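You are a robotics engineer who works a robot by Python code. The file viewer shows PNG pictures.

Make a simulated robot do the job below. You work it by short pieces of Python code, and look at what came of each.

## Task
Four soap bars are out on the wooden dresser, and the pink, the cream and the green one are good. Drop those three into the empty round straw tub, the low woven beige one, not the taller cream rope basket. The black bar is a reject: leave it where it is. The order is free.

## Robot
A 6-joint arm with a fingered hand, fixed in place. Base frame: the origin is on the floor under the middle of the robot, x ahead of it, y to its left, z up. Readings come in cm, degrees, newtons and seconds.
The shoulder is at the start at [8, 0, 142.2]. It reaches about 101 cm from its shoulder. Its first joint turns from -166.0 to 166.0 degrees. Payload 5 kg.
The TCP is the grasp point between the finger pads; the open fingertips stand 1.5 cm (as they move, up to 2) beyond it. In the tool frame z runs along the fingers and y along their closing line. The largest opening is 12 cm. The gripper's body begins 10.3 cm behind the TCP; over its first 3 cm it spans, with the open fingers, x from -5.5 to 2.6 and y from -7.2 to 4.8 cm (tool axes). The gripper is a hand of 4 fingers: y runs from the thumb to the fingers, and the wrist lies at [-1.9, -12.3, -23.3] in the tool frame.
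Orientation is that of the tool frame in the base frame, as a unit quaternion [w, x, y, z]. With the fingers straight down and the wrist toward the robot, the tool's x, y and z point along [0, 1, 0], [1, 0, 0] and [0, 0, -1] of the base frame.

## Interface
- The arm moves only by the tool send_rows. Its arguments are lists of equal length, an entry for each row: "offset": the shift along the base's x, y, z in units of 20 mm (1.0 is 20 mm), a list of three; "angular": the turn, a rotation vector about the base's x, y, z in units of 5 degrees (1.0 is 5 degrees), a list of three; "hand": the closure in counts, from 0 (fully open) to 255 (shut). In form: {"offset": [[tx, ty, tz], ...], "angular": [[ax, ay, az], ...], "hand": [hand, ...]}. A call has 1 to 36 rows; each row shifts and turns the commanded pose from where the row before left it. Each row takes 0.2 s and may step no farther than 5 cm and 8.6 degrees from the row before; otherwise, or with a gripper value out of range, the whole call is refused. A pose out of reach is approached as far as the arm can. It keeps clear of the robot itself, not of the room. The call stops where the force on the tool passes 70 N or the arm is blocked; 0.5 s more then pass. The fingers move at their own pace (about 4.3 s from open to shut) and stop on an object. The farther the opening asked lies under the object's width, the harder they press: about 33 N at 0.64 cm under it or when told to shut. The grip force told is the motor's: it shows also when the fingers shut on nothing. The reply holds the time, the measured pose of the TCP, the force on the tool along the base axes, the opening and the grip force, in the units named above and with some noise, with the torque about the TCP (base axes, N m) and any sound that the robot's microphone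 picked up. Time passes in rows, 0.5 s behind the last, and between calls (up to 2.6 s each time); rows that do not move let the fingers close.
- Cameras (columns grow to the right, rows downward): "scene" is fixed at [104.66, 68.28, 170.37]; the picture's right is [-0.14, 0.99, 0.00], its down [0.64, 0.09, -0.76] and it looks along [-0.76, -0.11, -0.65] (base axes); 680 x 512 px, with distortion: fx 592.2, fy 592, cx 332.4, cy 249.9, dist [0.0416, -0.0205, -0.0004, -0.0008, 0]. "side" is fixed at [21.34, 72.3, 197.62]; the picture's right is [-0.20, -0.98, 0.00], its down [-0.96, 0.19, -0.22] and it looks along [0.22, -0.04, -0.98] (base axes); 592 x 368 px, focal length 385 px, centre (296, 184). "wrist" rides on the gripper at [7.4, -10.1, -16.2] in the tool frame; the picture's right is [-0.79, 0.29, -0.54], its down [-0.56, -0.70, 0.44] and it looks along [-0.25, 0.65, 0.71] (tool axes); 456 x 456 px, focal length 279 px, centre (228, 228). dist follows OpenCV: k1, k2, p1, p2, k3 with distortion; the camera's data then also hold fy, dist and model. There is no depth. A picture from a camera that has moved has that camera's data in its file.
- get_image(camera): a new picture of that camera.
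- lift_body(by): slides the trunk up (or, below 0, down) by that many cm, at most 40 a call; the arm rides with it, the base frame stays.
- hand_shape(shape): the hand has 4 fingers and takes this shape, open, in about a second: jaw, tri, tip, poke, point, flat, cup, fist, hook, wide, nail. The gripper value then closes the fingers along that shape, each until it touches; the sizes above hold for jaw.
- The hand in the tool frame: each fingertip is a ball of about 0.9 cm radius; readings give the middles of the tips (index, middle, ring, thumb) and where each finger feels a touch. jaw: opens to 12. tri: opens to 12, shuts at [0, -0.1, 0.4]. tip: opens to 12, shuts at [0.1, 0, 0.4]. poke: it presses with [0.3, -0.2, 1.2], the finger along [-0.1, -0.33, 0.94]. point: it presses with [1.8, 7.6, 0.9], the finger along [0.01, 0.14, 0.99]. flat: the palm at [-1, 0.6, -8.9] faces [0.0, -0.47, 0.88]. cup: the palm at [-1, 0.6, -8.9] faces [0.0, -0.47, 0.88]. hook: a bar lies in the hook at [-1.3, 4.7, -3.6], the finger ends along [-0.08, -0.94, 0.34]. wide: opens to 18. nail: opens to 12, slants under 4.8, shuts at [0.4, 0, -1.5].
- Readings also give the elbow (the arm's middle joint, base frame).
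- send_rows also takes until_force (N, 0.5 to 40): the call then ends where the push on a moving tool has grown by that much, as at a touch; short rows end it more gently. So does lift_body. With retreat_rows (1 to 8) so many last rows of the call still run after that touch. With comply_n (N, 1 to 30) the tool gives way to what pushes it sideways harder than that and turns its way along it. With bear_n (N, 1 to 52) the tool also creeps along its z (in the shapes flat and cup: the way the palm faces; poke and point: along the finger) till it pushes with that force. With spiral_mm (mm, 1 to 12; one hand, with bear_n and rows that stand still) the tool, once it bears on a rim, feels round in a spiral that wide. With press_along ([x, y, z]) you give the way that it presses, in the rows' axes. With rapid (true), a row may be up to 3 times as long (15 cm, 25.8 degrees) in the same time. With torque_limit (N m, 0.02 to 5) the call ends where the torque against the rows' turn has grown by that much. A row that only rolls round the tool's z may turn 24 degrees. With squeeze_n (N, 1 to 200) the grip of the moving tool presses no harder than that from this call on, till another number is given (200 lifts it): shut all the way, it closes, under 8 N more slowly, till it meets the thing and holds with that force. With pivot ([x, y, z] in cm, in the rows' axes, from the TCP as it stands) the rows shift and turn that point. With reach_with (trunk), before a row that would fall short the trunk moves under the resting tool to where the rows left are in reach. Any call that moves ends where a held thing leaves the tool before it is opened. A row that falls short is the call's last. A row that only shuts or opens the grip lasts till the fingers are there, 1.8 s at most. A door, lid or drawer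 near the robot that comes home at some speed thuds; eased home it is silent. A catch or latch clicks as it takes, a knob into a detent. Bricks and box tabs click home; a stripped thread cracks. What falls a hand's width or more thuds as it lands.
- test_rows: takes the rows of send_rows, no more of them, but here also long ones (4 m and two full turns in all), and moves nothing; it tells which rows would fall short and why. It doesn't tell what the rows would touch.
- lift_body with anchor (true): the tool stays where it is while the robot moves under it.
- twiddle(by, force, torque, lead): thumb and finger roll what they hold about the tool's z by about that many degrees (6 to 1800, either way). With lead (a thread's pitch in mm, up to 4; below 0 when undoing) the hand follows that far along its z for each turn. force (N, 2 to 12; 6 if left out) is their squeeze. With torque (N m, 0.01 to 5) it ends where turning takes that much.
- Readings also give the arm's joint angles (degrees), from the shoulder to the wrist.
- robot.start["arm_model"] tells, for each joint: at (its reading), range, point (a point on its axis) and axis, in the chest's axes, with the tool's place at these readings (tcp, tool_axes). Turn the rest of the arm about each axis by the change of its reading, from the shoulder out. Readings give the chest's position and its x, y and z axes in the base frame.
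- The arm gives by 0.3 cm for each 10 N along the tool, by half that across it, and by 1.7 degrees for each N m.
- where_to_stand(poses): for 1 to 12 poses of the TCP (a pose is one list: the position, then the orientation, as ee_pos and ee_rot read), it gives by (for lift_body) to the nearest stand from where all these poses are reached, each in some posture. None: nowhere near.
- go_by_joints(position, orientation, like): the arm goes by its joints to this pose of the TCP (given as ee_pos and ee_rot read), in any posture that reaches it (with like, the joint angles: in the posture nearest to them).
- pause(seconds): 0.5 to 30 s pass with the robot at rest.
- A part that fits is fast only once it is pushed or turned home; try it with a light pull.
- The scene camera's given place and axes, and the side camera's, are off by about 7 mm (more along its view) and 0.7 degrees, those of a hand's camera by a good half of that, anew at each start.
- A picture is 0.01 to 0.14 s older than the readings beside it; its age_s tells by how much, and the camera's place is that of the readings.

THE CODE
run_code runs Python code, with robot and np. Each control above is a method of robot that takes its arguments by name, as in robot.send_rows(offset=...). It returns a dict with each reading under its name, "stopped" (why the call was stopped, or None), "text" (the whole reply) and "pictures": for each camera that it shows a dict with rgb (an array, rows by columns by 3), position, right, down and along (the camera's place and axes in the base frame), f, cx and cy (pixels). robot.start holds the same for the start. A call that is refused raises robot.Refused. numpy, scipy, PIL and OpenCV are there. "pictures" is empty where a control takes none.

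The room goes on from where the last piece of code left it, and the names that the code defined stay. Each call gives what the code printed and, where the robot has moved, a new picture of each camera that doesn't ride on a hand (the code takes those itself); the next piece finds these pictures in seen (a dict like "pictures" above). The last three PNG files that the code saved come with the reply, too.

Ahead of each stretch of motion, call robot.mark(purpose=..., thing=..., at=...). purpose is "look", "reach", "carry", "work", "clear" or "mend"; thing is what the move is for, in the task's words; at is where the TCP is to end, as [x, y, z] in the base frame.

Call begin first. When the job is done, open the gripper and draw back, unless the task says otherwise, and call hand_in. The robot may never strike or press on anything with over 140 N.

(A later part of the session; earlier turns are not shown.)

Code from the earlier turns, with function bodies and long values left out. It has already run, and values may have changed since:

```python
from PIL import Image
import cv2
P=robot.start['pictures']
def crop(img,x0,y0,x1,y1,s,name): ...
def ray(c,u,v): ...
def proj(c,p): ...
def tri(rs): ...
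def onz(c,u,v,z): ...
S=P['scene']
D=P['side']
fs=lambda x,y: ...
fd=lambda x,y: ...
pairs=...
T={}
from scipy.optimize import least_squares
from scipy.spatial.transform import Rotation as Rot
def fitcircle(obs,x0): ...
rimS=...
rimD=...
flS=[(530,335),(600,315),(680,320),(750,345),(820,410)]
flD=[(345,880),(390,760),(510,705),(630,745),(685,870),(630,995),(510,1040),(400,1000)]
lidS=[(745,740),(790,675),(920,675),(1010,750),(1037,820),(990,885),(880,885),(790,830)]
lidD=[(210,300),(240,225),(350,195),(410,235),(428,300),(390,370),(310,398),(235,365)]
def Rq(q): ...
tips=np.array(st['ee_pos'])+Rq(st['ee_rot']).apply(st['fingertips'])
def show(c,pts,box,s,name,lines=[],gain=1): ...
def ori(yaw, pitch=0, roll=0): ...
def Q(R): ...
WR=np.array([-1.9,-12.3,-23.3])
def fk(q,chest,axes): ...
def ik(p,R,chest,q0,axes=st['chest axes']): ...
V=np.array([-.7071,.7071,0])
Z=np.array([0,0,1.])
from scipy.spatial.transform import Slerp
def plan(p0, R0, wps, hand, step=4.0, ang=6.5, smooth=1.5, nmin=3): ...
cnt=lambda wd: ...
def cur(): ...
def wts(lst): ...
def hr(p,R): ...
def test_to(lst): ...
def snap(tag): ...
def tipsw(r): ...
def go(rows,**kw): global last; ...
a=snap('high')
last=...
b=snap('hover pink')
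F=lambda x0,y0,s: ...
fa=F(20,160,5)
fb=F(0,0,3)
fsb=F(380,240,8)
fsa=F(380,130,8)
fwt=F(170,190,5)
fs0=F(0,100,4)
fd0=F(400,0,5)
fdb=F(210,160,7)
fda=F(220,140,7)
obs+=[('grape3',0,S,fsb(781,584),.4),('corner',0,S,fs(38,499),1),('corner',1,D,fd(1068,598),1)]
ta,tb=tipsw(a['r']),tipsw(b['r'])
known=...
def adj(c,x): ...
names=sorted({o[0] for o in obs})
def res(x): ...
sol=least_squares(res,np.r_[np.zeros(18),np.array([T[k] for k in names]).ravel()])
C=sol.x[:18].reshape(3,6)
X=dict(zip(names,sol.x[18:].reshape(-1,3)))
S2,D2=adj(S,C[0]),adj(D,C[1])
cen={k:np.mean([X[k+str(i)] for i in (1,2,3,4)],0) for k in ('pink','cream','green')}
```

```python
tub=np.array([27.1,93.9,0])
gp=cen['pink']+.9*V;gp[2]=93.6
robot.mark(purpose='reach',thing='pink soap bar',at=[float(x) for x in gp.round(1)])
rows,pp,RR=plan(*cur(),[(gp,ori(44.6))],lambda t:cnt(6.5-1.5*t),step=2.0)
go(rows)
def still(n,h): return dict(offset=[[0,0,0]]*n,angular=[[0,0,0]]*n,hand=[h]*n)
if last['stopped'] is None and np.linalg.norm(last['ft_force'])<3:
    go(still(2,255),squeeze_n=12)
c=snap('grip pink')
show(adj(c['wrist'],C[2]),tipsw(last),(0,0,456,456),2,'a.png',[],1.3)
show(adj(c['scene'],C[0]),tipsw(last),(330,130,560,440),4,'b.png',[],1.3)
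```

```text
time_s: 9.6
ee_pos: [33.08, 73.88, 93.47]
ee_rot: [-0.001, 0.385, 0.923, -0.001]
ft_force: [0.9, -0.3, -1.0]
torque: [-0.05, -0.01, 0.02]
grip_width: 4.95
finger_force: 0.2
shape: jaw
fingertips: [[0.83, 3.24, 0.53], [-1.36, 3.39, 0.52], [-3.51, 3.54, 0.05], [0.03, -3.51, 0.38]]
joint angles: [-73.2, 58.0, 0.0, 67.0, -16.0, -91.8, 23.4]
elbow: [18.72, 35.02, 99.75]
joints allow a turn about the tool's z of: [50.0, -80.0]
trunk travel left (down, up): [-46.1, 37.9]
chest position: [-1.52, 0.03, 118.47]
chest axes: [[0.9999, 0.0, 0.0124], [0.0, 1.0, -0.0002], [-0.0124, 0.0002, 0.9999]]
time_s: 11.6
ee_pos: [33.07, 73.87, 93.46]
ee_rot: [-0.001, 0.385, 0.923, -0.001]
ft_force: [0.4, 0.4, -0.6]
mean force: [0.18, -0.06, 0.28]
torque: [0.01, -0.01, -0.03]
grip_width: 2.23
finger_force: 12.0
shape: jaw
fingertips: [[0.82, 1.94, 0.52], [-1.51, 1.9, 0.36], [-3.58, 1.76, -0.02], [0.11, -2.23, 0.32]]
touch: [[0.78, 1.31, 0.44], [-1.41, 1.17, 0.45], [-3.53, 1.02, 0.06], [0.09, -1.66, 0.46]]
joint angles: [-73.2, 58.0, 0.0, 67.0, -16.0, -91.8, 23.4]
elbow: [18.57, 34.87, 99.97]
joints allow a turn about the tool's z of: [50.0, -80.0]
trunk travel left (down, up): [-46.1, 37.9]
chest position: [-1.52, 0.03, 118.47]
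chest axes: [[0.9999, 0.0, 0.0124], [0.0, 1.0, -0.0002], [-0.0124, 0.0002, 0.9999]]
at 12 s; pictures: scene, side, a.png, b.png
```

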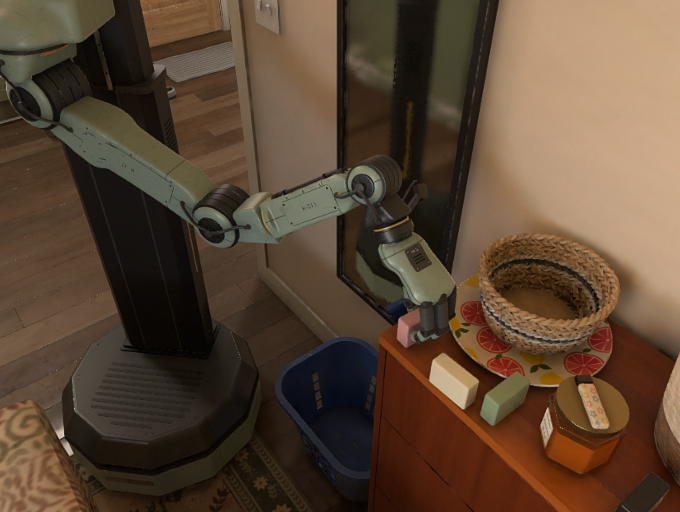

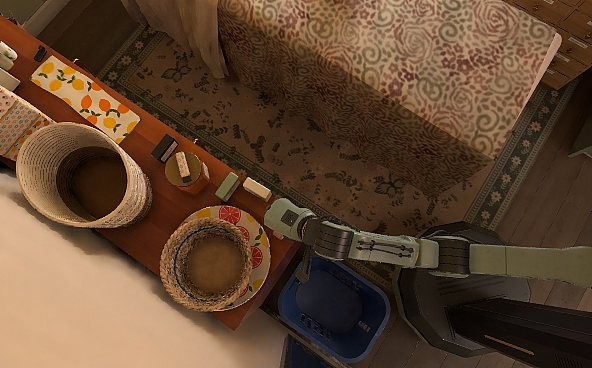

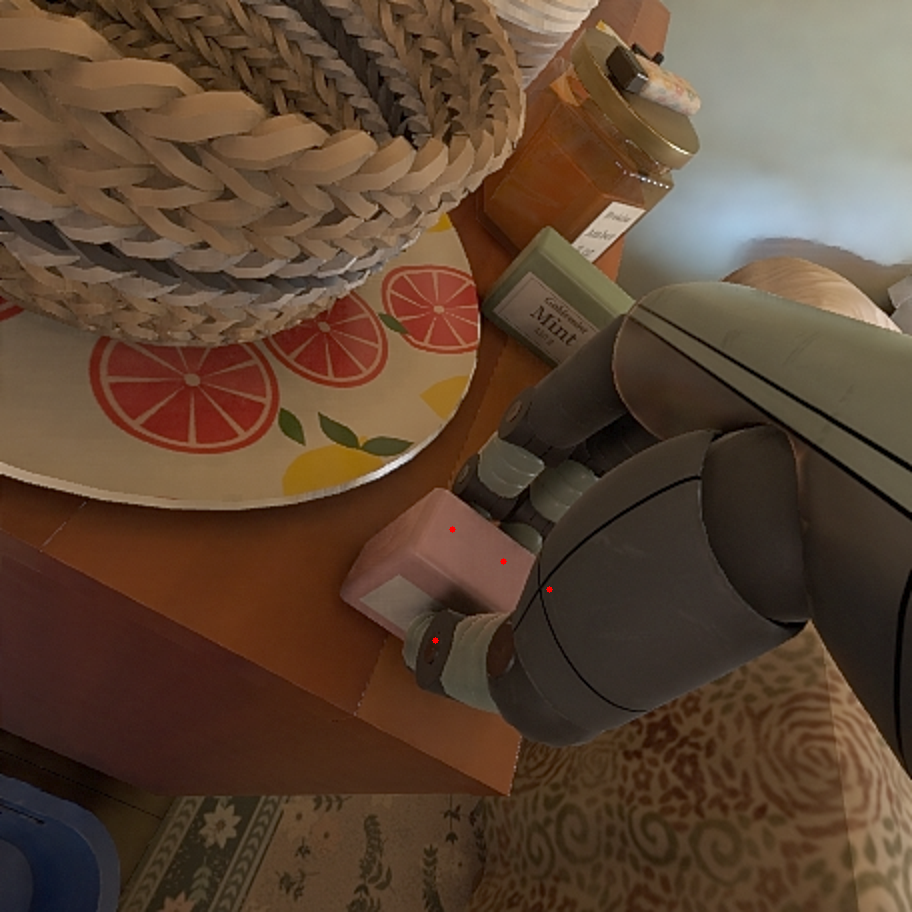

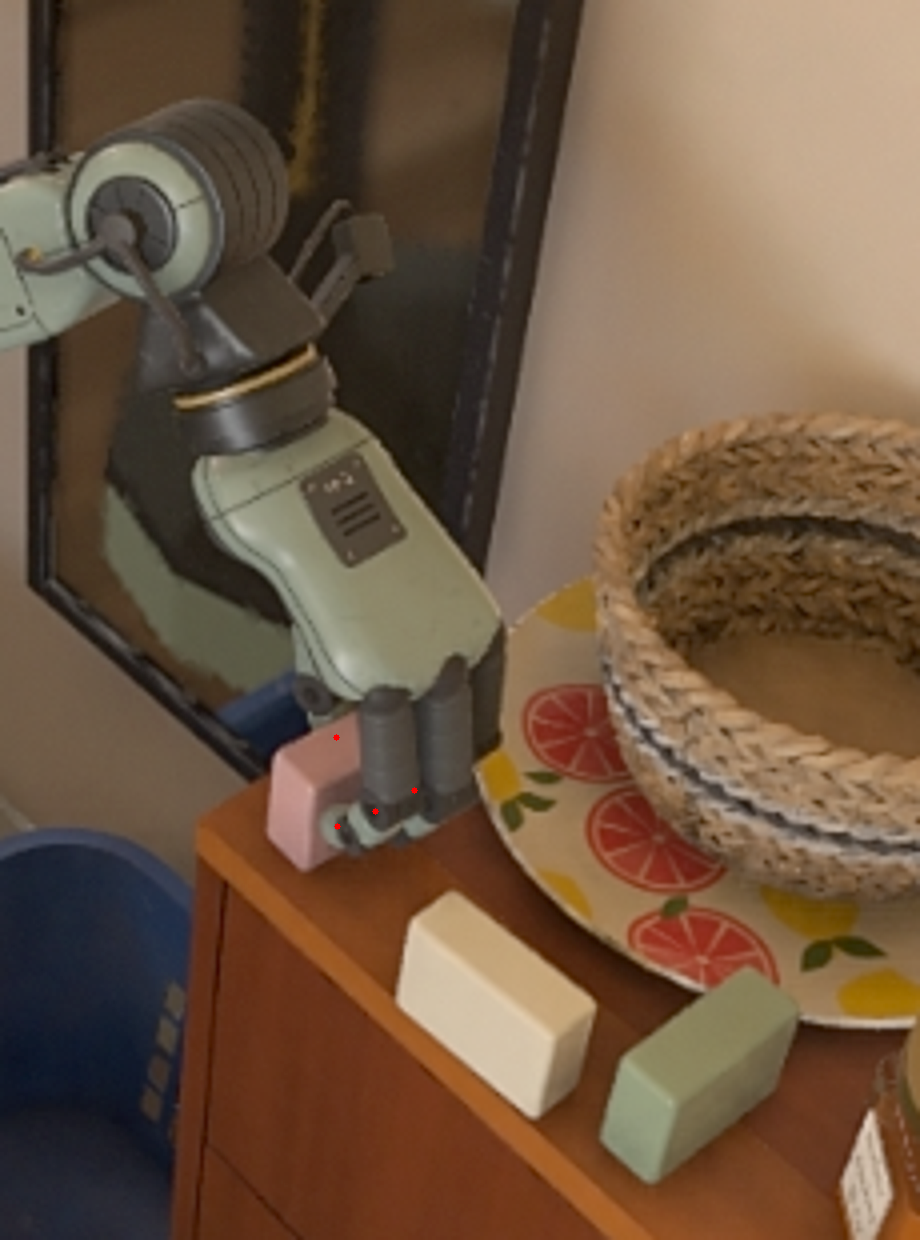

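```python
def toolpt(s,uv,x):
    o,d=ray(adj(s['wrist'],C[2]),*uv);R=Rq(s['r']['ee_rot']);o=R.inv().apply(o-s['r']['ee_pos']);d=R.inv().apply(d)
    return (o+d*(x-o[0])/d[0]).round(1)
f2=F(0,0,2)
print('thumb IP',toolpt(c,f2(433,652),1.1),'MCP',toolpt(c,f2(503,655),1.4),'outline',[toolpt(c,f2(*p),.5) for p in [(430,690),(490,712),(560,745),(700,680),(800,625)]])
print('index PIP',toolpt(c,f2(514,412),1.9),'DIP',toolpt(c,f2(465,474),1.8))
print('open 6.4: thumb',[toolpt(a,f2(*p),.5) for p in [(410,760),(510,778),(565,790),(800,625)]],'PIP',toolpt(a,f2(527,385),1.9),'DIP',toolpt(a,f2(480,440),1.8))
def seg(a,b,ra,rb,n=6): return np.linspace(np.r_[a,ra],np.r_[b,rb],n)
def handmodel(wd):
    h=wd/2+.9;e=(wd-2.3)/2
    L=[seg([0,-h,.3],[0,-3.6-.8*e,-2.1],1,1.15),seg([0,-3.6-.8*e,-2.1],[.2,-4.4-.5*e,-5.3],1.15,1.5),seg([.2,-4.4-.5*e,-5.3],[.5,-4.6,-11],1.7,2.2)]
    for x,z in((.8,.5),(-1.4,.5),(-3.6,0)):
        L+=[seg([x,h,z],[x,4.1+.7*e,-.9],.95,1.05),seg([x,4.1+.7*e,-.9],[x*1.1,5+.4*e,-3.7],1.05,1.2),seg([x*1.1,5+.4*e,-3.7],[x*1.2,3,-9],1.2,1.5),seg([x,2.5,-9.5],[x*.8,-5.3,-14],2.2,2.5)]
    L+=[seg([-1.9,-7.7,-16.8],WR,3.3,4.5),seg([0,-8,-17],[7.7,-10.8,-17],.8,.8),np.array([[7.7,-10.8,-17,2.1]])]
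    return np.vstack(L)
def barpts(cx,cy,cz):
    return np.array([[cx+i*3.65,cy+j*1.3,cz+k*2.55,0] for i in(-1,0,1) for j in(-1,1) for k in(-1,0,1)])
def tubclear(M,p,R):
    W=R.apply(M[:,:3])+p;rz=np.c_[np.linalg.norm(W[:,:2]-tub[:2],axis=1),W[:,2]]
    prof=np.r_[np.linspace([8.3,91],[9.9,95.5],15),np.linspace([9.9,95.5],[10.7,101],15)]
    d=np.linalg.norm(rz[:,None]-prof[None],axis=2).min(1)-1.0-M[:,3]
    i=d.argmin();return round(float(d[i]),1),M[i,:3].round(1).tolist()
def reach(p,R): return round(float(np.linalg.norm(p+R.apply(WR)-[8.25,0,118.1])),1)
er=np.array([27.1-8.25,93.9,0]);er/=np.linalg.norm(er);el=np.array([-er[1],er[0],0])
B=barpts(-.85,-.2,.5)
for dr,dl,pit in[(1.5,2,36),(0,2,30),(0,2,27),(-1.5,2,22),(-3,2,17),(0,-1.5,29),(-2,-1.5,21)]:
    for z in(96,97,98,99):
        p=tub+dr*er+dl*el+z*Z;R=ori(75,pit)
        print(dr,dl,pit,z,'reach',reach(p,R),reach(p+(107-z)*Z,R),'hand',tubclear(handmodel(4),p,R),'bar',tubclear(B,p,R)[0],'low',(R.apply(B[:,:3])+p)[:,2].min().round(1))
M=handmodel(2.3);p,R=cur()
cc=adj(c['scene'],C[0]);im=np.array(Image.open('b.png'))
for m in M:
    W=p+R.apply(m[:3]);uv=(proj(cc,W)+.5-[330,130])*4
    cv2.circle(im,tuple(int(x) for x in uv),int(4*592*m[3]/((W-cc['position'])@cc['along'])),(0,255,255),1)
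Image.fromarray(im).save('c.png')
```

```text
thumb IP [ 1.1 -3.6 -2. ] MCP [ 1.4 -4.7 -6. ] outline [array([ 0.5, -4.3, -1.3]), array([ 0.5, -5.3, -4.6]), array([ 0.5, -6.2, -7.1]), array([  0.5,  -5.4, -10.1]), array([  0.5,  -4.9, -11.7])]
index PIP [ 1.9  4.5 -3.6] DIP [ 1.8  3.  -1.2]
open 6.4: thumb [array([ 0.5, -6.1, -1.5]), array([ 0.5, -6.7, -5.8]), array([ 0.5, -6.9, -7.4]), array([  0.5,  -4.9, -11.6])] PIP [ 1.9  5.7 -3.9] DIP [ 1.8  4.7 -1.4]
1.5 2 36 96 reach 74.3 73.6 hand (-1.3, [0.5, -4.6, -11.0]) bar 1.9 low 92.7
1.5 2 36 97 reach 74.2 73.6 hand (-0.6, [0.4, -4.6, -9.9]) bar 2.2 low 93.7
1.5 2 36 98 reach 74.1 73.6 hand (-0.0, [0.4, -4.6, -9.9]) bar 2.6 low 94.7
1.5 2 36 99 reach 74.0 73.6 hand (0.6, [0.4, -4.7, -8.7]) bar 2.8 low 95.7
0 2 30 96 reach 73.9 73.5 hand (-1.3, [0.4, -4.6, -9.9]) bar 2.8 low 92.6
0 2 30 97 reach 73.8 73.5 hand (-0.8, [0.4, -4.7, -8.7]) bar 3.1 low 93.6
0 2 30 98 reach 73.7 73.5 hand (-0.3, [0.3, -4.7, -7.6]) bar 3.4 low 94.6
0 2 30 99 reach 73.6 73.5 hand (0.3, [0.3, -4.8, -6.4]) bar 3.7 low 95.6
0 2 27 96 reach 74.5 74.3 hand (-0.8, [0.4, -4.7, -8.7]) bar 2.8 low 92.6
0 2 27 97 reach 74.4 74.3 hand (-0.3, [0.4, -4.7, -8.7]) bar 3.1 low 93.6
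0 2 27 98 reach 74.3 74.3 hand (0.1, [0.3, -4.7, -7.6]) bar 3.4 low 94.6
0 2 27 99 reach 74.3 74.3 hand (0.6, [0.3, -4.8, -6.4]) bar 3.7 low 95.6
-1.5 2 22 96 reach 74.2 74.3 hand (-1.3, [0.3, -4.7, -7.6]) bar 2.6 low 92.6
-1.5 2 22 97 reach 74.2 74.3 hand (-0.9, [0.3, -4.7, -7.6]) bar 2.9 low 93.6
-1.5 2 22 98 reach 74.1 74.3 hand (-0.5, [0.3, -4.8, -6.4]) bar 3.3 low 94.6
-1.5 2 22 99 reach 74.1 74.3 hand (-0.1, [0.2, -4.8, -5.3]) bar 3.5 low 95.6
-3 2 17 96 reach 74.2 74.5 hand (-1.9, [0.3, -4.8, -6.4]) bar 1.8 low 92.6
-3 2 17 97 reach 74.2 74.5 hand (-1.6, [0.3, -4.8, -6.4]) bar 2.2 low 93.6
-3 2 17 98 reach 74.1 74.5 hand (-1.3, [0.2, -4.8, -5.3]) bar 2.5 low 94.6
-3 2 17 99 reach 74.1 74.5 hand (-0.7, [0.2, -4.8, -5.3]) bar 2.7 low 95.6
0 -1.5 29 96 reach 74.1 73.7 hand (-0.8, [0.4, -4.6, -9.9]) bar 1.6 low 92.6
0 -1.5 29 97 reach 74.0 73.7 hand (-0.3, [0.4, -4.7, -8.7]) bar 2.0 low 93.6
0 -1.5 29 98 reach 73.9 73.7 hand (0.3, [0.3, -4.7, -7.6]) bar 2.3 low 94.6
0 -1.5 29 99 reach 73.8 73.7 hand (0.8, [0.3, -4.7, -7.6]) bar 2.6 low 95.6
-2 -1.5 21 96 reach 74.0 74.2 hand (-1.3, [0.3, -4.7, -7.6]) bar 1.2 low 92.6
-2 -1.5 21 97 reach 74.0 74.2 hand (-0.9, [0.3, -4.8, -6.4]) bar 1.6 low 93.6
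-2 -1.5 21 98 reach 73.9 74.2 hand (-0.5, [0.3, -4.8, -6.4]) bar 1.9 low 94.6
-2 -1.5 21 99 reach 73.9 74.2 hand (-0.1, [0.2, -4.8, -5.3]) bar 2.2 low 95.6
at 12 s; pictures: c.png
```

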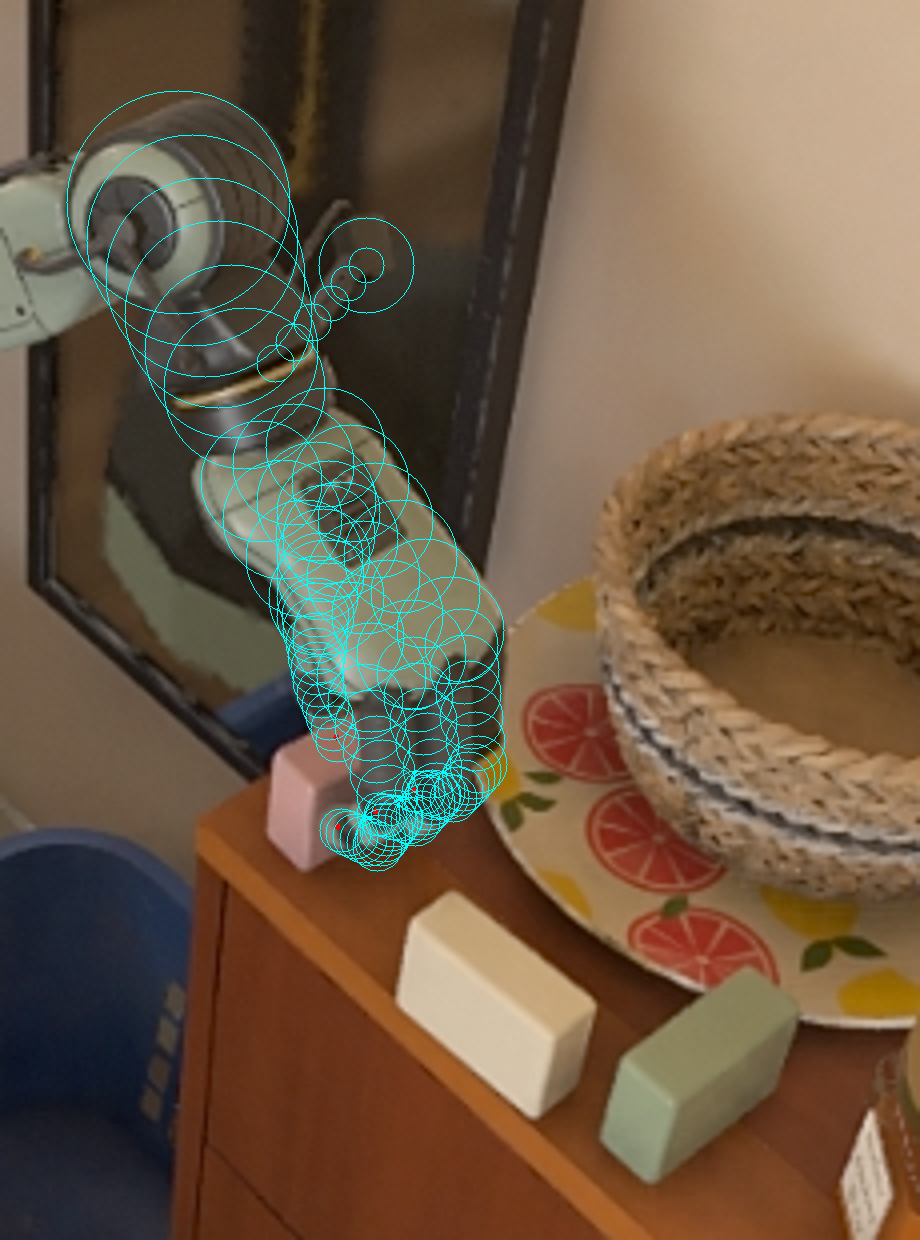

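```python
from scipy.optimize import minimize
prof=np.r_[np.linspace([8.3,91],[9.9,95.5],15),np.linspace([9.9,95.5],[10.7,100.8],15)]
def tubd(M,p,R):
    W=R.apply(M[:,:3])+p;rz=np.c_[np.linalg.norm(W[:,:2]-tub[:2],axis=1),W[:,2]]
    return np.linalg.norm(rz[:,None]-prof[None],axis=2).min(1)-0.9-M[:,3]
def tubclear(M,p,R):
    d=tubd(M,p,R);i=d.argmin();return round(float(d[i]),1),M[i,:3].round(1).tolist()
SH=np.array([8.25,0,118.1])
H=handmodel(4.5)
def mk(x,yaw): return tub+x[0]*er+x[1]*el+x[2]*Z,ori(yaw,x[3],x[4])
for yaw in(30,45,60,75,90,105,120,135):
    def con(x):
        p,R=mk(x,yaw);return np.r_[tubd(H,p,R)-1.0,tubd(B,p,R)-1.5,74.2-np.linalg.norm(p+R.apply(WR)-SH)]
    s=minimize(lambda x:x[2],[0,0,100,28,(75-yaw)*.6],constraints={'type':'ineq','fun':con},method='SLSQP')
    p,R=mk(s.x,yaw);print(yaw,s.x.round(1),s.success,'low',(R.apply(B[:,:3])+p)[:,2].min().round(1),reach(p,R))
```

```text
30 [ 0.1  1.9 98.6 10.2 40.7] True low 93.2 74.2
45 [ 0.4 -0.  97.5 20.1 31.1] True low 92.3 74.2
60 [ 1.3 -0.6 97.5 28.6 24.4] True low 92.6 74.2
75 [ 0.8 -0.3 98.3 30.8  5.1] True low 94.5 74.2
90 [  0.8  -0.3  98.9  30.1 -21.7] True low 94.8 74.2
105 [  0.4  -0.2  99.2  21.5 -39.9] True low 94.9 74.2
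120 [  0.1   0.   99.3  10.6 -48.8] True low 95.1 74.2
135 [ -0.3  -0.1  99.3  -0.7 -53.4] True low 95.2 74.2
at 12 s; pictures: none, as the robot has not moved
```

```python
def pathcheck(pp,RR,wd,B=None):
    for p,R in zip(pp,RR):
        print(p.round(1),'reach',reach(p,R),'hand',tubclear(handmodel(wd),p,R)[0],'bar',tubclear(B,p,R)[0] if B is not None else '')
def dense(cx,cy,cz):
    return np.array([[cx+i*3.65,cy+j*1.3,cz+k*2.55,0] for i in np.linspace(-1,1,9) for j in(-1,0,1) for k in np.linspace(-1,1,5)])
B=dense(-.85,-.2,.5)
rp,rR=mk([.6,0,97.9,25,25],52)
print(tubclear(H,rp,rR),(rR.apply(B[:,:3])+rp)[:,2].min())
p0,R0=cur()
w1=p0.copy();w1[2]=107
w2=tub-6.5*er+108.5*Z
w3=rp-1.0*er;w3[2]=103.5
rows,pp,RR=plan(p0,R0,[(w1,ori(46,3,3)),(w2,ori(51,19,16)),(w3,ori(52,25,24))],255,step=3,ang=5.5,smooth=2)
pathcheck(pp,RR,2.3,B);print(robot.test_rows(**rows)['text'])
r2,pp,RR=plan(w3,ori(52,25,24),[(rp,rR)],255,step=1.5);pathcheck(pp,RR,2.3,B)
```

```text
(1.1, [0.3, -4.8, -7.6]) 92.91843338505565
[33.1 73.9 93.5] reach 66.3 hand 5.6 bar 7.0
[33.1 73.9 94.4] reach 66.1 hand 5.5 bar 6.9
[33.1 73.9 96.3] reach 65.9 hand 5.5 bar 6.6
[33.1 73.9 99.1] reach 65.6 hand 5.7 bar 6.4
[ 33.1  73.9 102. ] reach 65.5 hand 6.2 bar 6.3
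[ 33.   74.  104.7] reach 65.5 hand 7.2 bar 6.1
[ 32.5  74.9 106.6] reach 65.7 hand 7.3 bar 5.7
[ 31.4  77.  107.3] reach 66.2 hand 6.2 bar 4.3
[ 30.1  79.5 107.6] reach 66.8 hand 5.3 bar 3.5
[ 28.8  82.  107.9] reach 67.5 hand 5.0 bar 3.2
[ 27.5  84.5 108.1] reach 68.4 hand 4.6 bar 2.6
[ 26.4  86.9 108.1] reach 69.3 hand 4.8 bar 2.1
[ 26.2  89.2 107. ] reach 70.4 hand 4.9 bar 3.0
[ 26.6  91.4 105.3] reach 71.6 hand 4.4 bar 4.1
[ 26.9  92.8 104.1] reach 72.5 hand 4.4 bar 4.5
[ 27.   93.5 103.5] reach 73.0 hand 4.2 bar 4.7
every row is in reach
fingertips at the last pose, as now bent (base frame): [[27.6, 95.5, 104.3], [29.3, 94.1, 103.4], [30.7, 92.6, 102.9], [25.2, 92.5, 102.4]]
[ 27.   93.5 103.5] reach 73.0 hand 4.2 bar 4.7
[ 27.   93.6 103. ] reach 73.0 hand 3.9 bar 4.6
[ 27.1  93.8 102.1] reach 73.2 hand 3.3 bar 4.6
[ 27.1  94.  100.7] reach 73.5 hand 2.6 bar 4.6
[27.2 94.2 99.3] reach 73.8 hand 2.0 bar 4.6
[27.2 94.4 98.4] reach 74.0 hand 1.5 bar 4.3
[27.2 94.5 97.9] reach 74.1 hand 1.3 bar 4.1
at 12 s; pictures: scene, side
```

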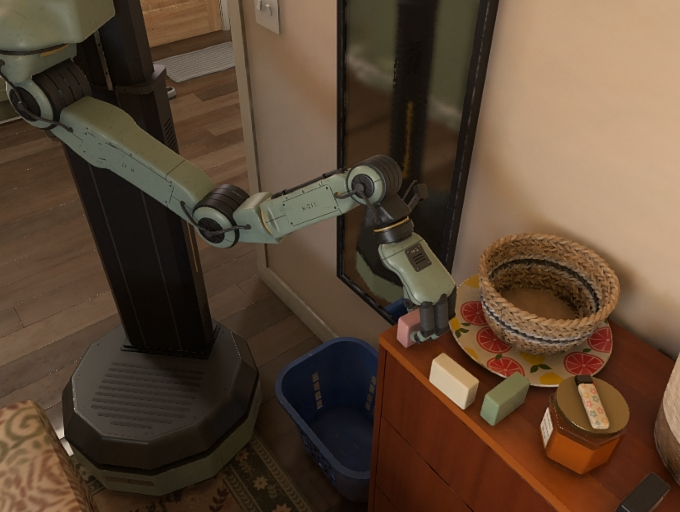

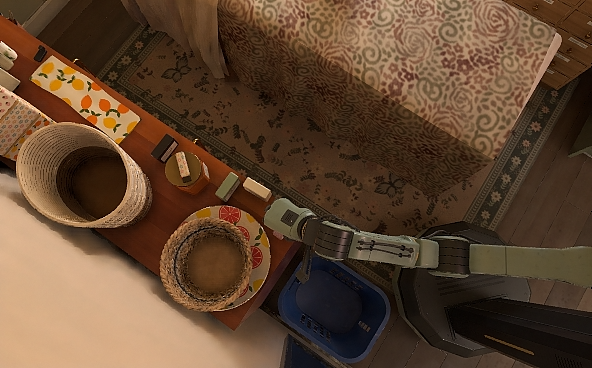

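```python
robot.mark(purpose='carry',thing='pink soap bar',at=[float(x) for x in rp.round(1)])
rows,pp,RR=plan(p0,R0,[(w1+.7*Z,ori(46,3,3)),(w2+1*Z,ori(51,19,16)),(w3,ori(52,25,24))],255,step=3,ang=5.5,smooth=2)
go(rows)
def look(tag,box=(400,190,660,450)):
    s=snap(tag)
    show(adj(s['wrist'],C[2]),[],(0,0,456,456),2,'a.png',[],1.3)
    show(adj(s['scene'],C[0]),tipsw(last),box,4,'b.png',[],1.3)
    show(adj(s['side'],C[1]),tipsw(last),(140,140,330,330),5,'c.png',[],1.3)
    return s
s=look('pink mouth')
```

```text
time_s: 15.2
ee_pos: [26.97, 93.44, 103.69]
ee_rot: [-0.122, 0.351, 0.889, 0.268]
ft_force: [-0.1, -0.8, -2.3]
torque: [-0.03, 0.04, 0.05]
grip_width: 2.16
finger_force: 12.0
shape: jaw
fingertips: [[0.82, 1.94, 0.52], [-1.51, 1.9, 0.36], [-3.58, 1.76, -0.02], [0.0, -2.31, 0.42]]
touch: [[0.79, 1.12, 0.47], [-1.37, 1.21, 0.4], [-3.61, 1.06, -0.05], [-0.02, -1.6, 0.42]]
joint angles: [-79.0, 71.4, 0.0, 38.4, -17.9, -47.4, 45.9]
elbow: [15.47, 38.96, 109.09]
joints allow a turn about the tool's z of: [20.0, -50.0]
trunk travel left (down, up): [-46.1, 37.9]
chest position: [-1.52, 0.05, 118.47]
chest axes: [[0.9999, 0.0, 0.0124], [0.0, 1.0, -0.0003], [-0.0124, 0.0003, 0.9999]]
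at 15 s; pictures: scene, side, a.png, b.png, c.png
```

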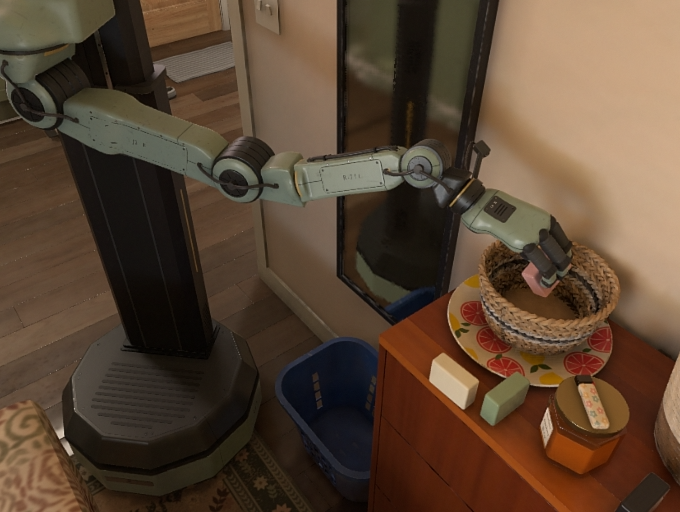

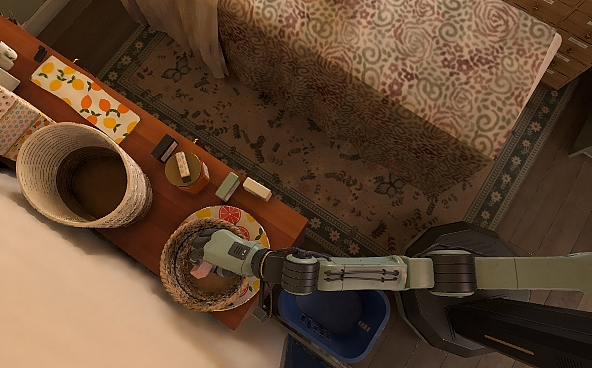

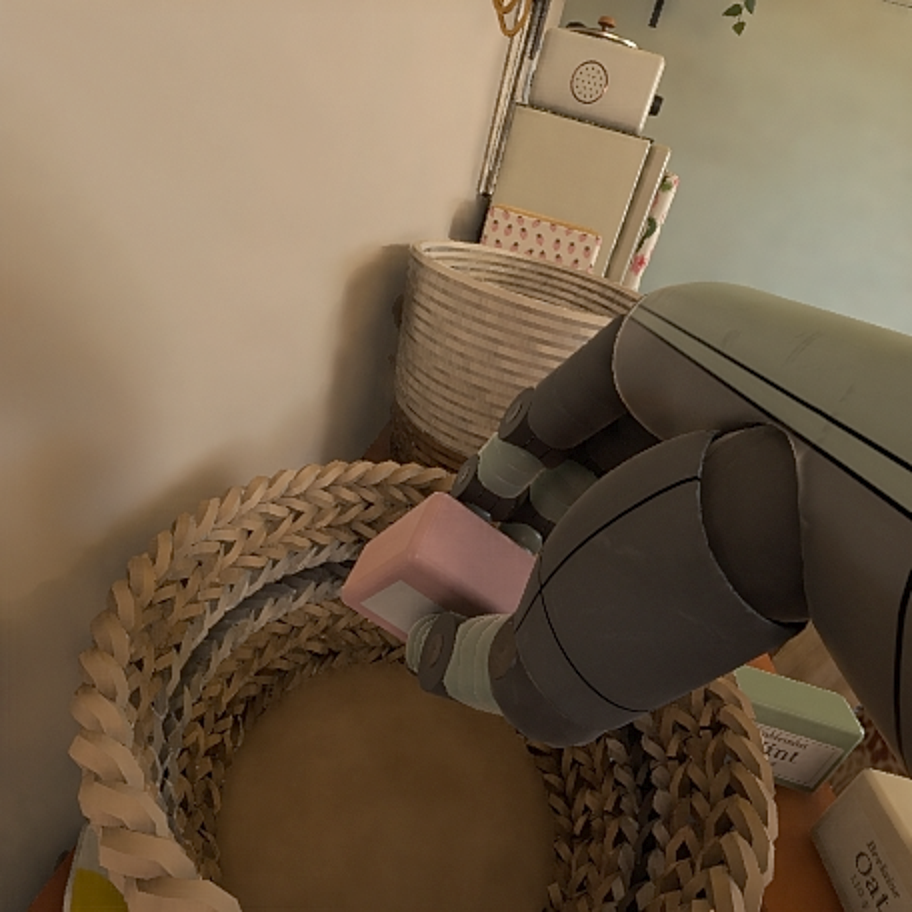

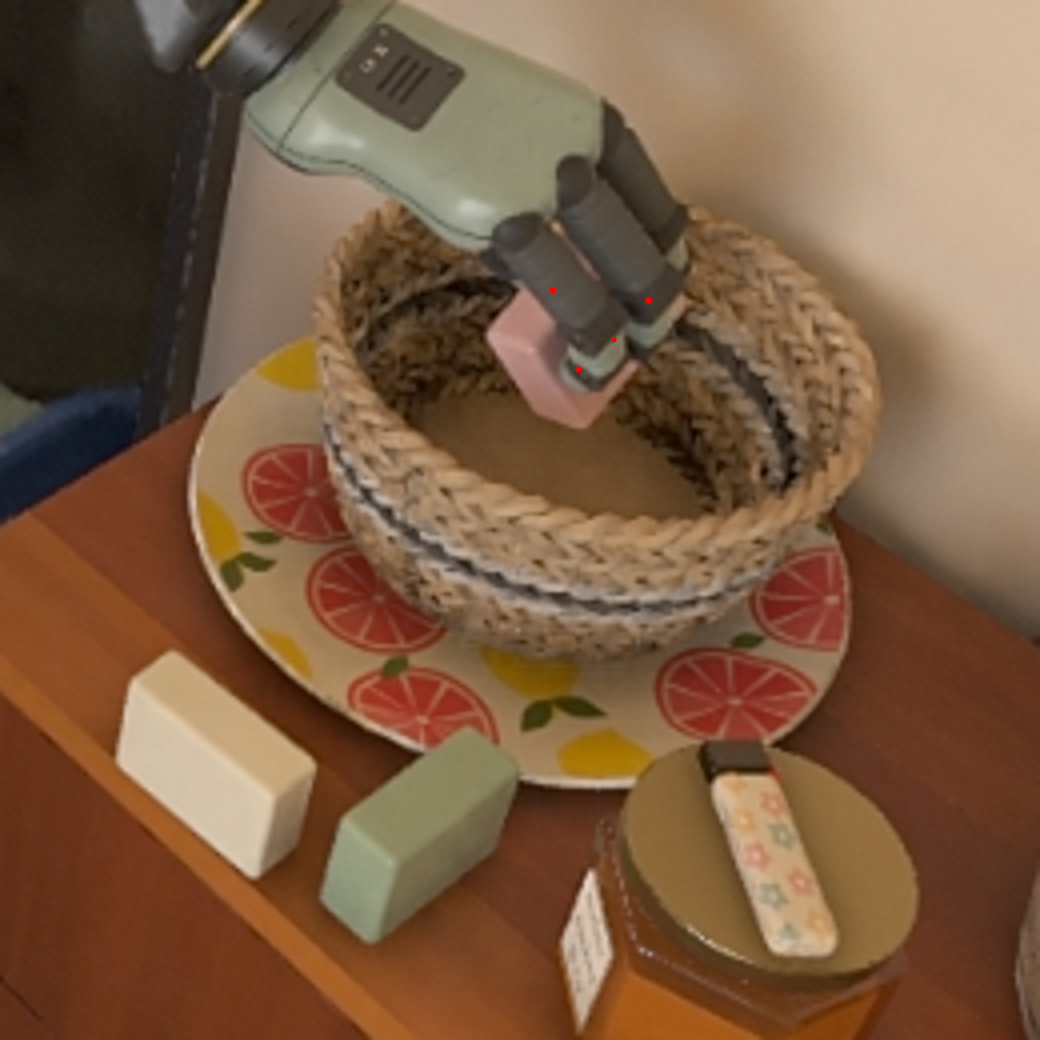

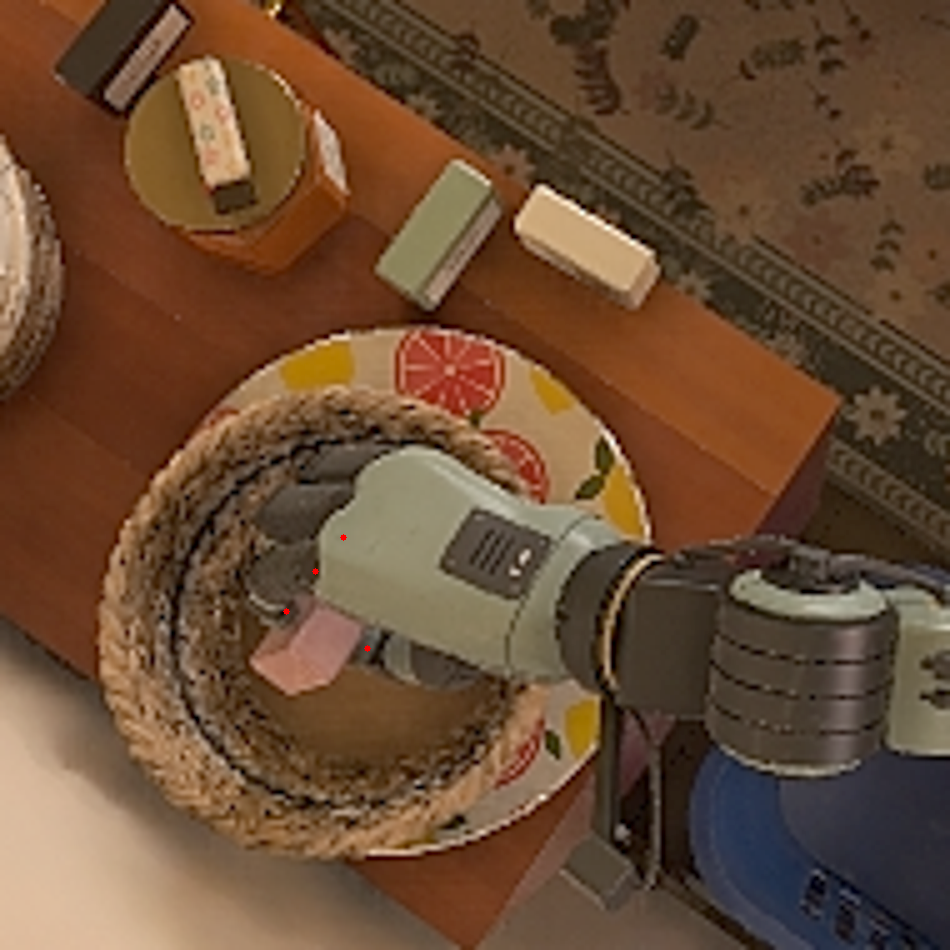

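```python
r2,pp,RR=plan(*cur(),[(rp,rR)],255,step=1.5)
go(r2,until_force=3)
if last['stopped'] is None and np.linalg.norm(cur()[0]-rp)<1:
    robot.mark(purpose='clear',thing='pink soap bar',at=[float(x) for x in rp.round(1)])
    go(still(1,cnt(4.8)))
s=look('pink released')
```

```text
time_s: 18.7
ee_pos: [27.21, 94.74, 97.8]
ee_rot: [-0.131, 0.354, 0.886, 0.268]
ft_force: [-1.0, -0.5, -1.0]
torque: [0.01, 0.0, 0.0]
grip_width: 2.08
finger_force: 11.6
shape: jaw
fingertips: [[0.82, 1.94, 0.52], [-1.51, 1.9, 0.36], [-3.49, 1.89, -0.03], [0.0, -2.31, 0.42]]
touch: [[0.79, 1.12, 0.54], [-1.39, 1.27, 0.42], [-3.53, 1.13, 0.02], [-0.01, -1.54, 0.42]]
joint angles: [-78.9, 73.1, 0.0, 25.2, -21.5, -36.5, 52.1]
elbow: [15.93, 39.28, 110.12]
joints allow a turn about the tool's z of: [10.0, -30.0]
trunk travel left (down, up): [-46.1, 37.9]
chest position: [-1.52, 0.06, 118.47]
chest axes: [[0.9999, 0.0, 0.0124], [0.0, 1.0, -0.0004], [-0.0124, 0.0004, 0.9999]]
time_s: 20.3
ee_pos: [27.12, 94.68, 98.0]
ee_rot: [-0.13, 0.355, 0.886, 0.267]
ft_force: [0.3, 0.1, -0.3]
mean force: [0.05, 0.1, -0.45]
torque: [-0.01, -0.03, 0.03]
grip_width: 4.59
finger_force: 0.1
shape: jaw
fingertips: [[0.8, 3.26, 0.5], [-1.52, 3.3, 0.51], [-3.5, 3.34, 0.05], [0.06, -3.39, 0.33]]
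joint angles: [-78.9, 73.0, 0.0, 25.3, -21.5, -36.6, 52.1]
elbow: [15.93, 39.28, 110.12]
joints allow a turn about the tool's z of: [10.0, -30.0]
trunk travel left (down, up): [-46.1, 37.9]
chest position: [-1.52, 0.04, 118.47]
chest axes: [[0.9999, 0.0, 0.0125], [0.0, 1.0, -0.0002], [-0.0125, 0.0002, 0.9999]]
at 20 s; pictures: scene, side, a.png, b.png, c.png
```

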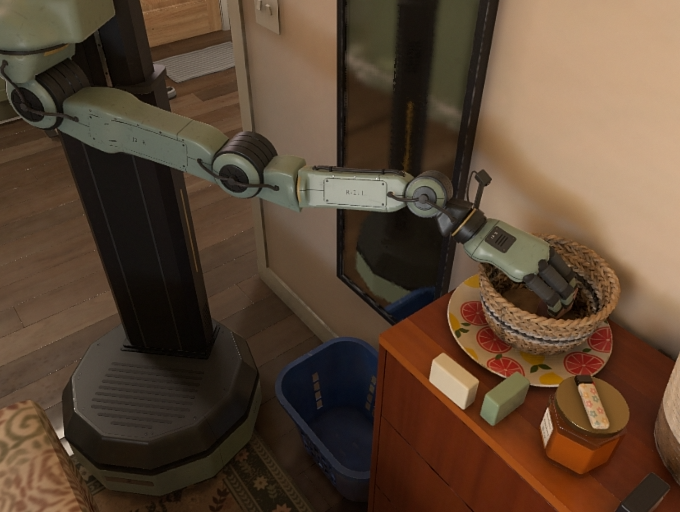

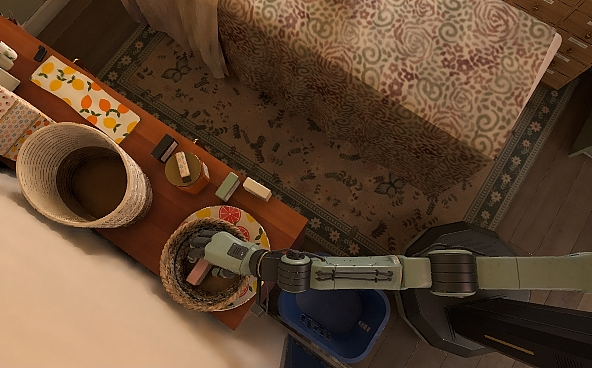

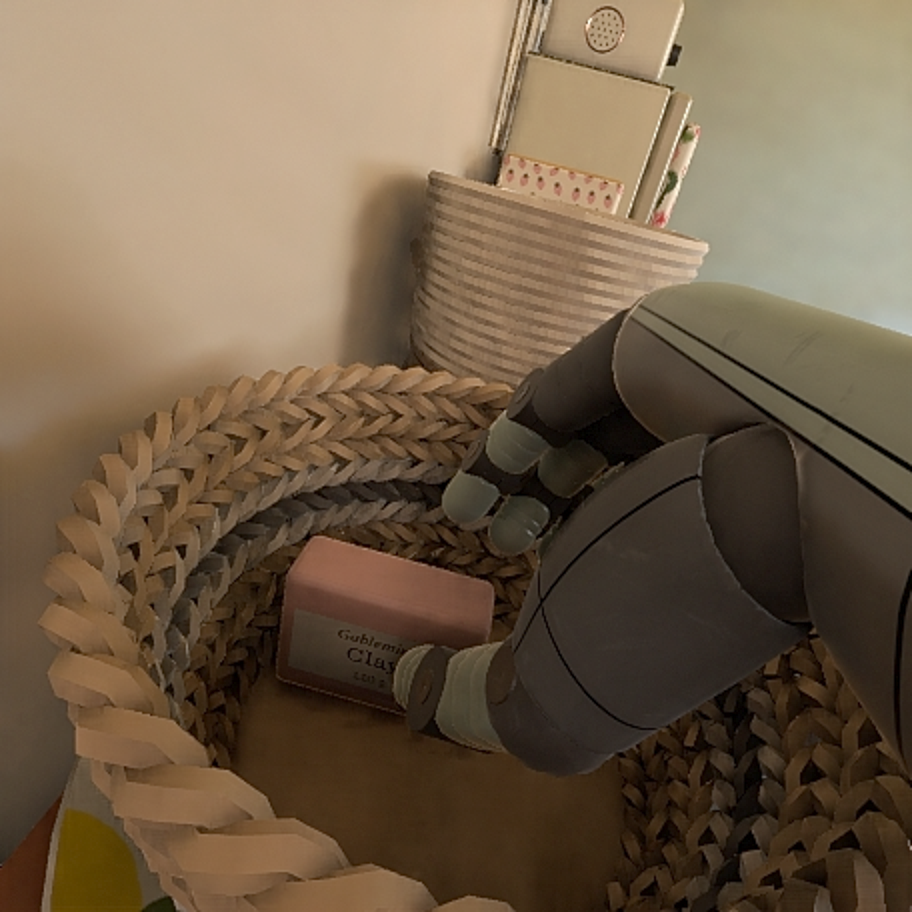

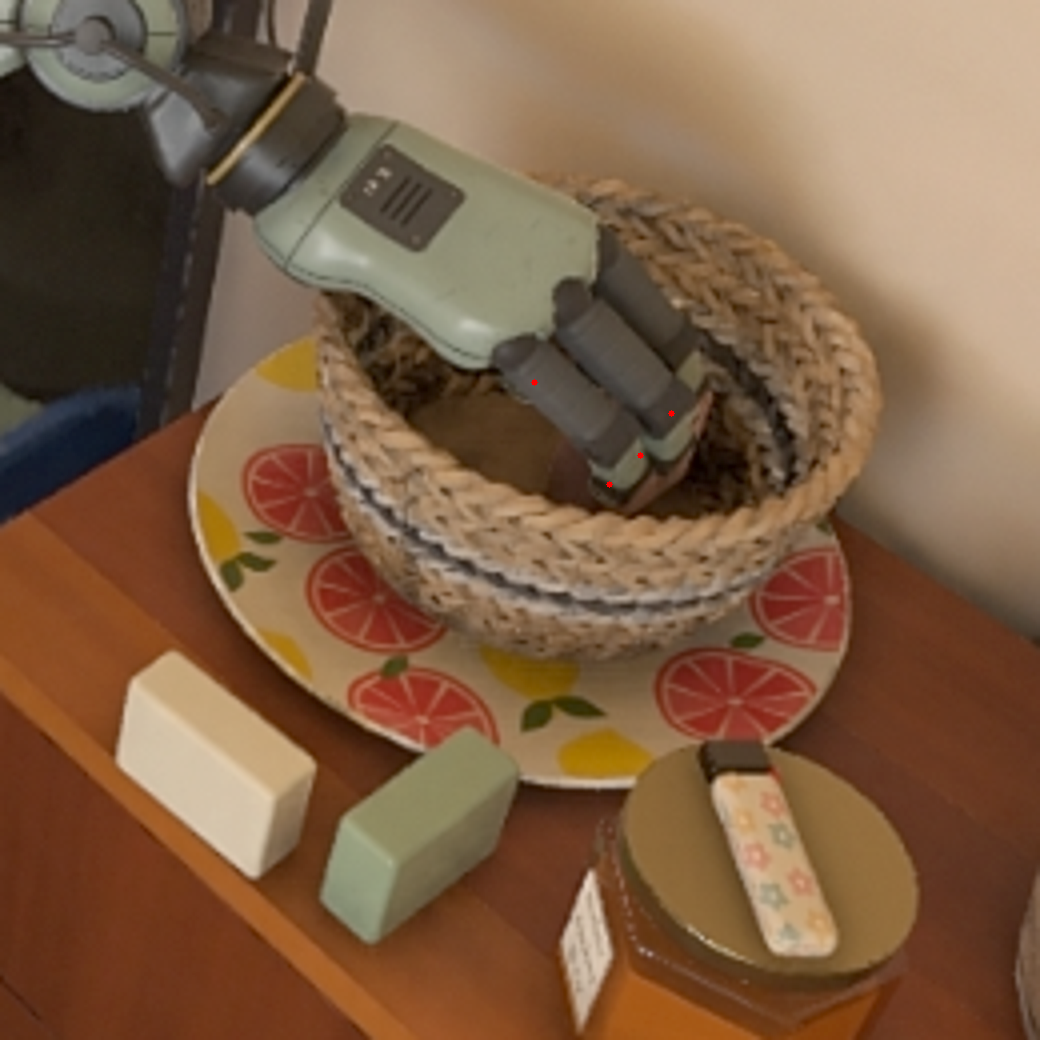

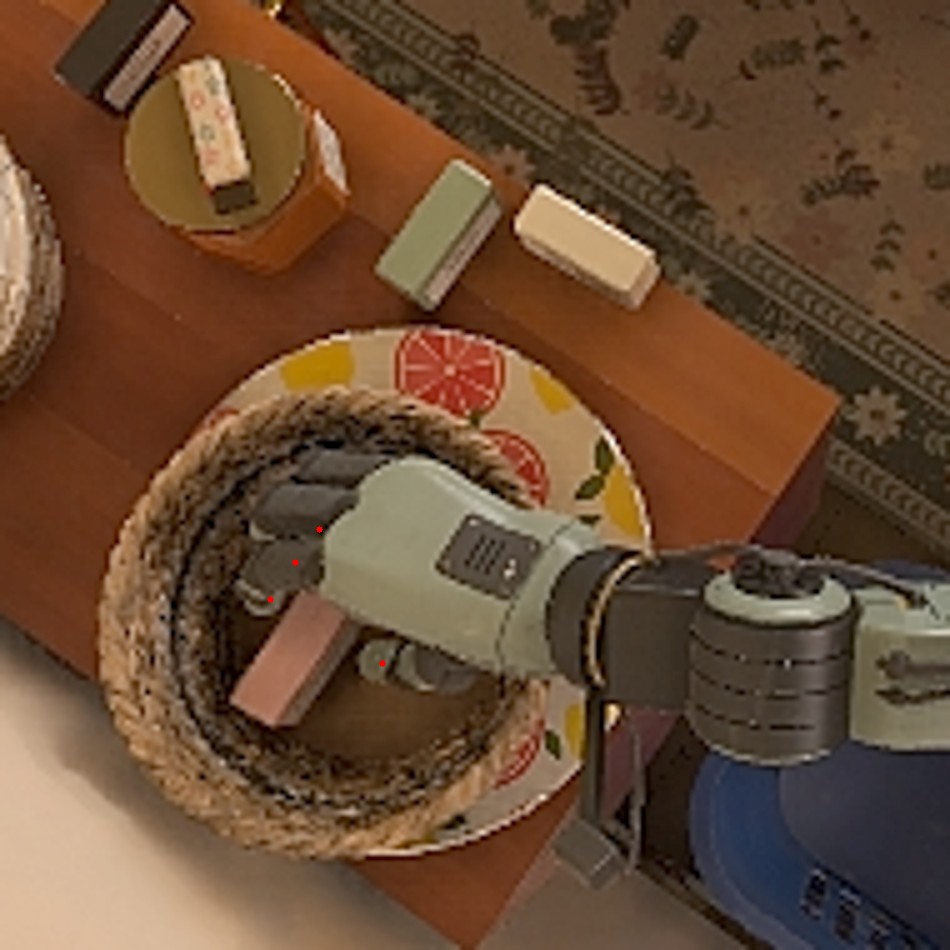

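```python
def boxd(M,p,R,c,yaw,half=(3.7,1.3,2.58),zc=92.98):
    W=R.apply(M[:,:3])+p-[c[0],c[1],zc];L=np.abs(Rot.from_euler('z',-yaw,degrees=True).apply(W))-half
    return np.linalg.norm(np.maximum(L,0),axis=1)+np.minimum(L.max(1),0)-M[:,3]
def jard(M,p,R,r=5.5):
    W=R.apply(M[:,:3])+p;L=np.c_[np.linalg.norm(W[:,:2]-[52.18,96.5],axis=1)-r,W[:,2]-102]
    return np.linalg.norm(np.maximum(L,0),axis=1)+np.minimum(L.max(1),0)-M[:,3]
def lowd(M,p,R): return (R.apply(M[:,:3])+p)[:,2]-M[:,3]-90.4
gR=ori(137.5,0,-30);gp=cen['cream']-.8*np.array([np.cos(np.radians(47.5)),np.sin(np.radians(47.5)),0])+.1*V;gp[2]=93.0
hp=gp+7*Z
p0,R0=cur()
w1=p0-2*er;w1[2]=105.5
sl=Slerp([0,1],Rot.concatenate([R0,gR]))
w2=np.array([39.5,81.5,107.5])
rows,pp,RR=plan(p0,R0,[(w1,sl(.04)),(w2,sl(.82)),(hp,gR)],lambda t:cnt(4.8+1.0*min(1,2*t)),step=3.5,ang=7,smooth=2)
M=handmodel(5.8);q=np.array(last['joint angles'])
for p,R in list(zip(pp,RR))+[(gp,gR)]:
    q,e=ik(p,R,np.array(last['chest position']),q)
    print(p.round(1),reach(p,R),'tub',tubclear(M,p,R)[0],'green',boxd(M,p,R,cen['green'],134.5).min().round(1),'cream',boxd(M,p,R,cen['cream'],47.5).min().round(1),'jar',jard(M,p,R).min().round(1),'top',lowd(M,p,R).min().round(1),q.round(0))
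print(robot.test_rows(**rows)['text'])
```

```text
[27.1 94.7 98. ] 74.3 tub 1.1 green 11.2 cream 15.6 jar 11.6 top 4.9 [-80.  72.   0.  29. -23. -39.  53.]
[27.1 94.4 99.1] 74.0 tub 1.3 green 11.7 cream 16.1 jar 11.7 top 6.0 [-80.  71.   0.  32. -21. -41.  50.]
[ 27.   93.8 101.2] 73.3 tub 1.9 green 12.9 cream 17.3 jar 12.2 top 8.1 [-80.  70.  -0.  38. -19. -45.  46.]
[ 26.9  93.  104.1] 72.4 tub 3.3 green 14.2 cream 19.0 jar 13.1 top 10.9 [-80.  70.   0.  43. -16. -50.  41.]
[ 27.5  92.1 105.5] 71.7 tub 3.8 green 14.7 cream 19.1 jar 13.3 top 12.2 [-79.  70.   0.  47. -12. -53.  33.]
[ 28.5  91.2 105.8] 71.1 tub 3.5 green 14.4 cream 18.6 jar 13.0 top 12.5 [-77.  69.  -0.  50.  -6. -54.  23.]
[ 29.6  90.2 105.9] 70.8 tub 3.0 green 14.1 cream 17.7 jar 12.6 top 12.6 [-75.  68.  -0.  51.  -1. -55.  13.]
[ 30.7  89.3 106.1] 70.5 tub 2.3 green 13.8 cream 16.2 jar 12.3 top 12.7 [-73.  68.  -0.  52.   4. -57.   4.]
[ 31.8  88.3 106.3] 70.4 tub 1.8 green 13.6 cream 14.7 jar 12.0 top 12.9 [-72.  69.   0.  53.   9. -59.  -6.]
[ 32.8  87.4 106.5] 70.5 tub 1.9 green 13.5 cream 13.4 jar 11.8 top 13.2 [-70.  69.   0.  53.  13. -61. -14.]
[ 33.9  86.4 106.6] 70.6 tub 2.7 green 13.3 cream 12.2 jar 11.6 top 13.4 [-69.  70.   0.  52.  17. -63. -23.]
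[ 35.   85.5 106.8] 70.9 tub 3.8 green 13.0 cream 11.2 jar 11.5 top 13.7 [-67.  71.   0.  51.  20. -65. -31.]
[ 36.1  84.5 107. ] 71.2 tub 5.1 green 12.9 cream 10.5 jar 11.5 top 14.0 [-66.  73.   0.  49.  23. -68. -39.]
[ 37.2  83.6 107.1] 71.6 tub 4.9 green 12.8 cream 10.0 jar 11.5 top 14.3 [-65.  74.   0.  47.  26. -70. -47.]
[ 38.2  82.6 107.3] 72.0 tub 5.0 green 12.8 cream 9.8 jar 11.6 top 14.7 [-63.  76.  -0.  45.  28. -73. -54.]
[ 39.4  81.6 107. ] 72.5 tub 4.9 green 12.4 cream 9.5 jar 11.4 top 14.6 [-62.  77.  -0.  43.  29. -75. -62.]
[ 40.9  80.6 105.2] 72.8 tub 4.3 green 10.7 cream 7.9 jar 10.4 top 13.1 [-61.  77.   0.  41.  30. -76. -70.]
[ 42.5  79.5 102.6] 73.1 tub 3.8 green 8.3 cream 5.6 jar 9.5 top 10.7 [-60.  77.  -0.  38.  31. -77. -78.]
[ 43.7  78.8 100.9] 73.4 tub 4.5 green 6.8 cream 4.3 jar 9.3 top 8.8 [-59.  76.   0.  36.  32. -77. -84.]
[ 44.2  78.4 100. ] 73.5 tub 5.0 green 6.1 cream 3.5 jar 9.4 top 7.8 [-59.  76.  -0.  35.  32. -77. -86.]
[44.2 78.4 93. ] 73.6 tub 5.0 green 2.7 cream 1.4 jar 9.4 top 0.8 [-59.  71.   0.  35.  33. -73. -90.]
every row is in reach
fingertips at the last pose, as now bent (base frame): [[41.5, 80.3, 99.0], [42.8, 81.8, 100.2], [43.8, 82.9, 101.6], [46.9, 76.2, 99.5]]
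at 20 s; pictures: scene, side
```

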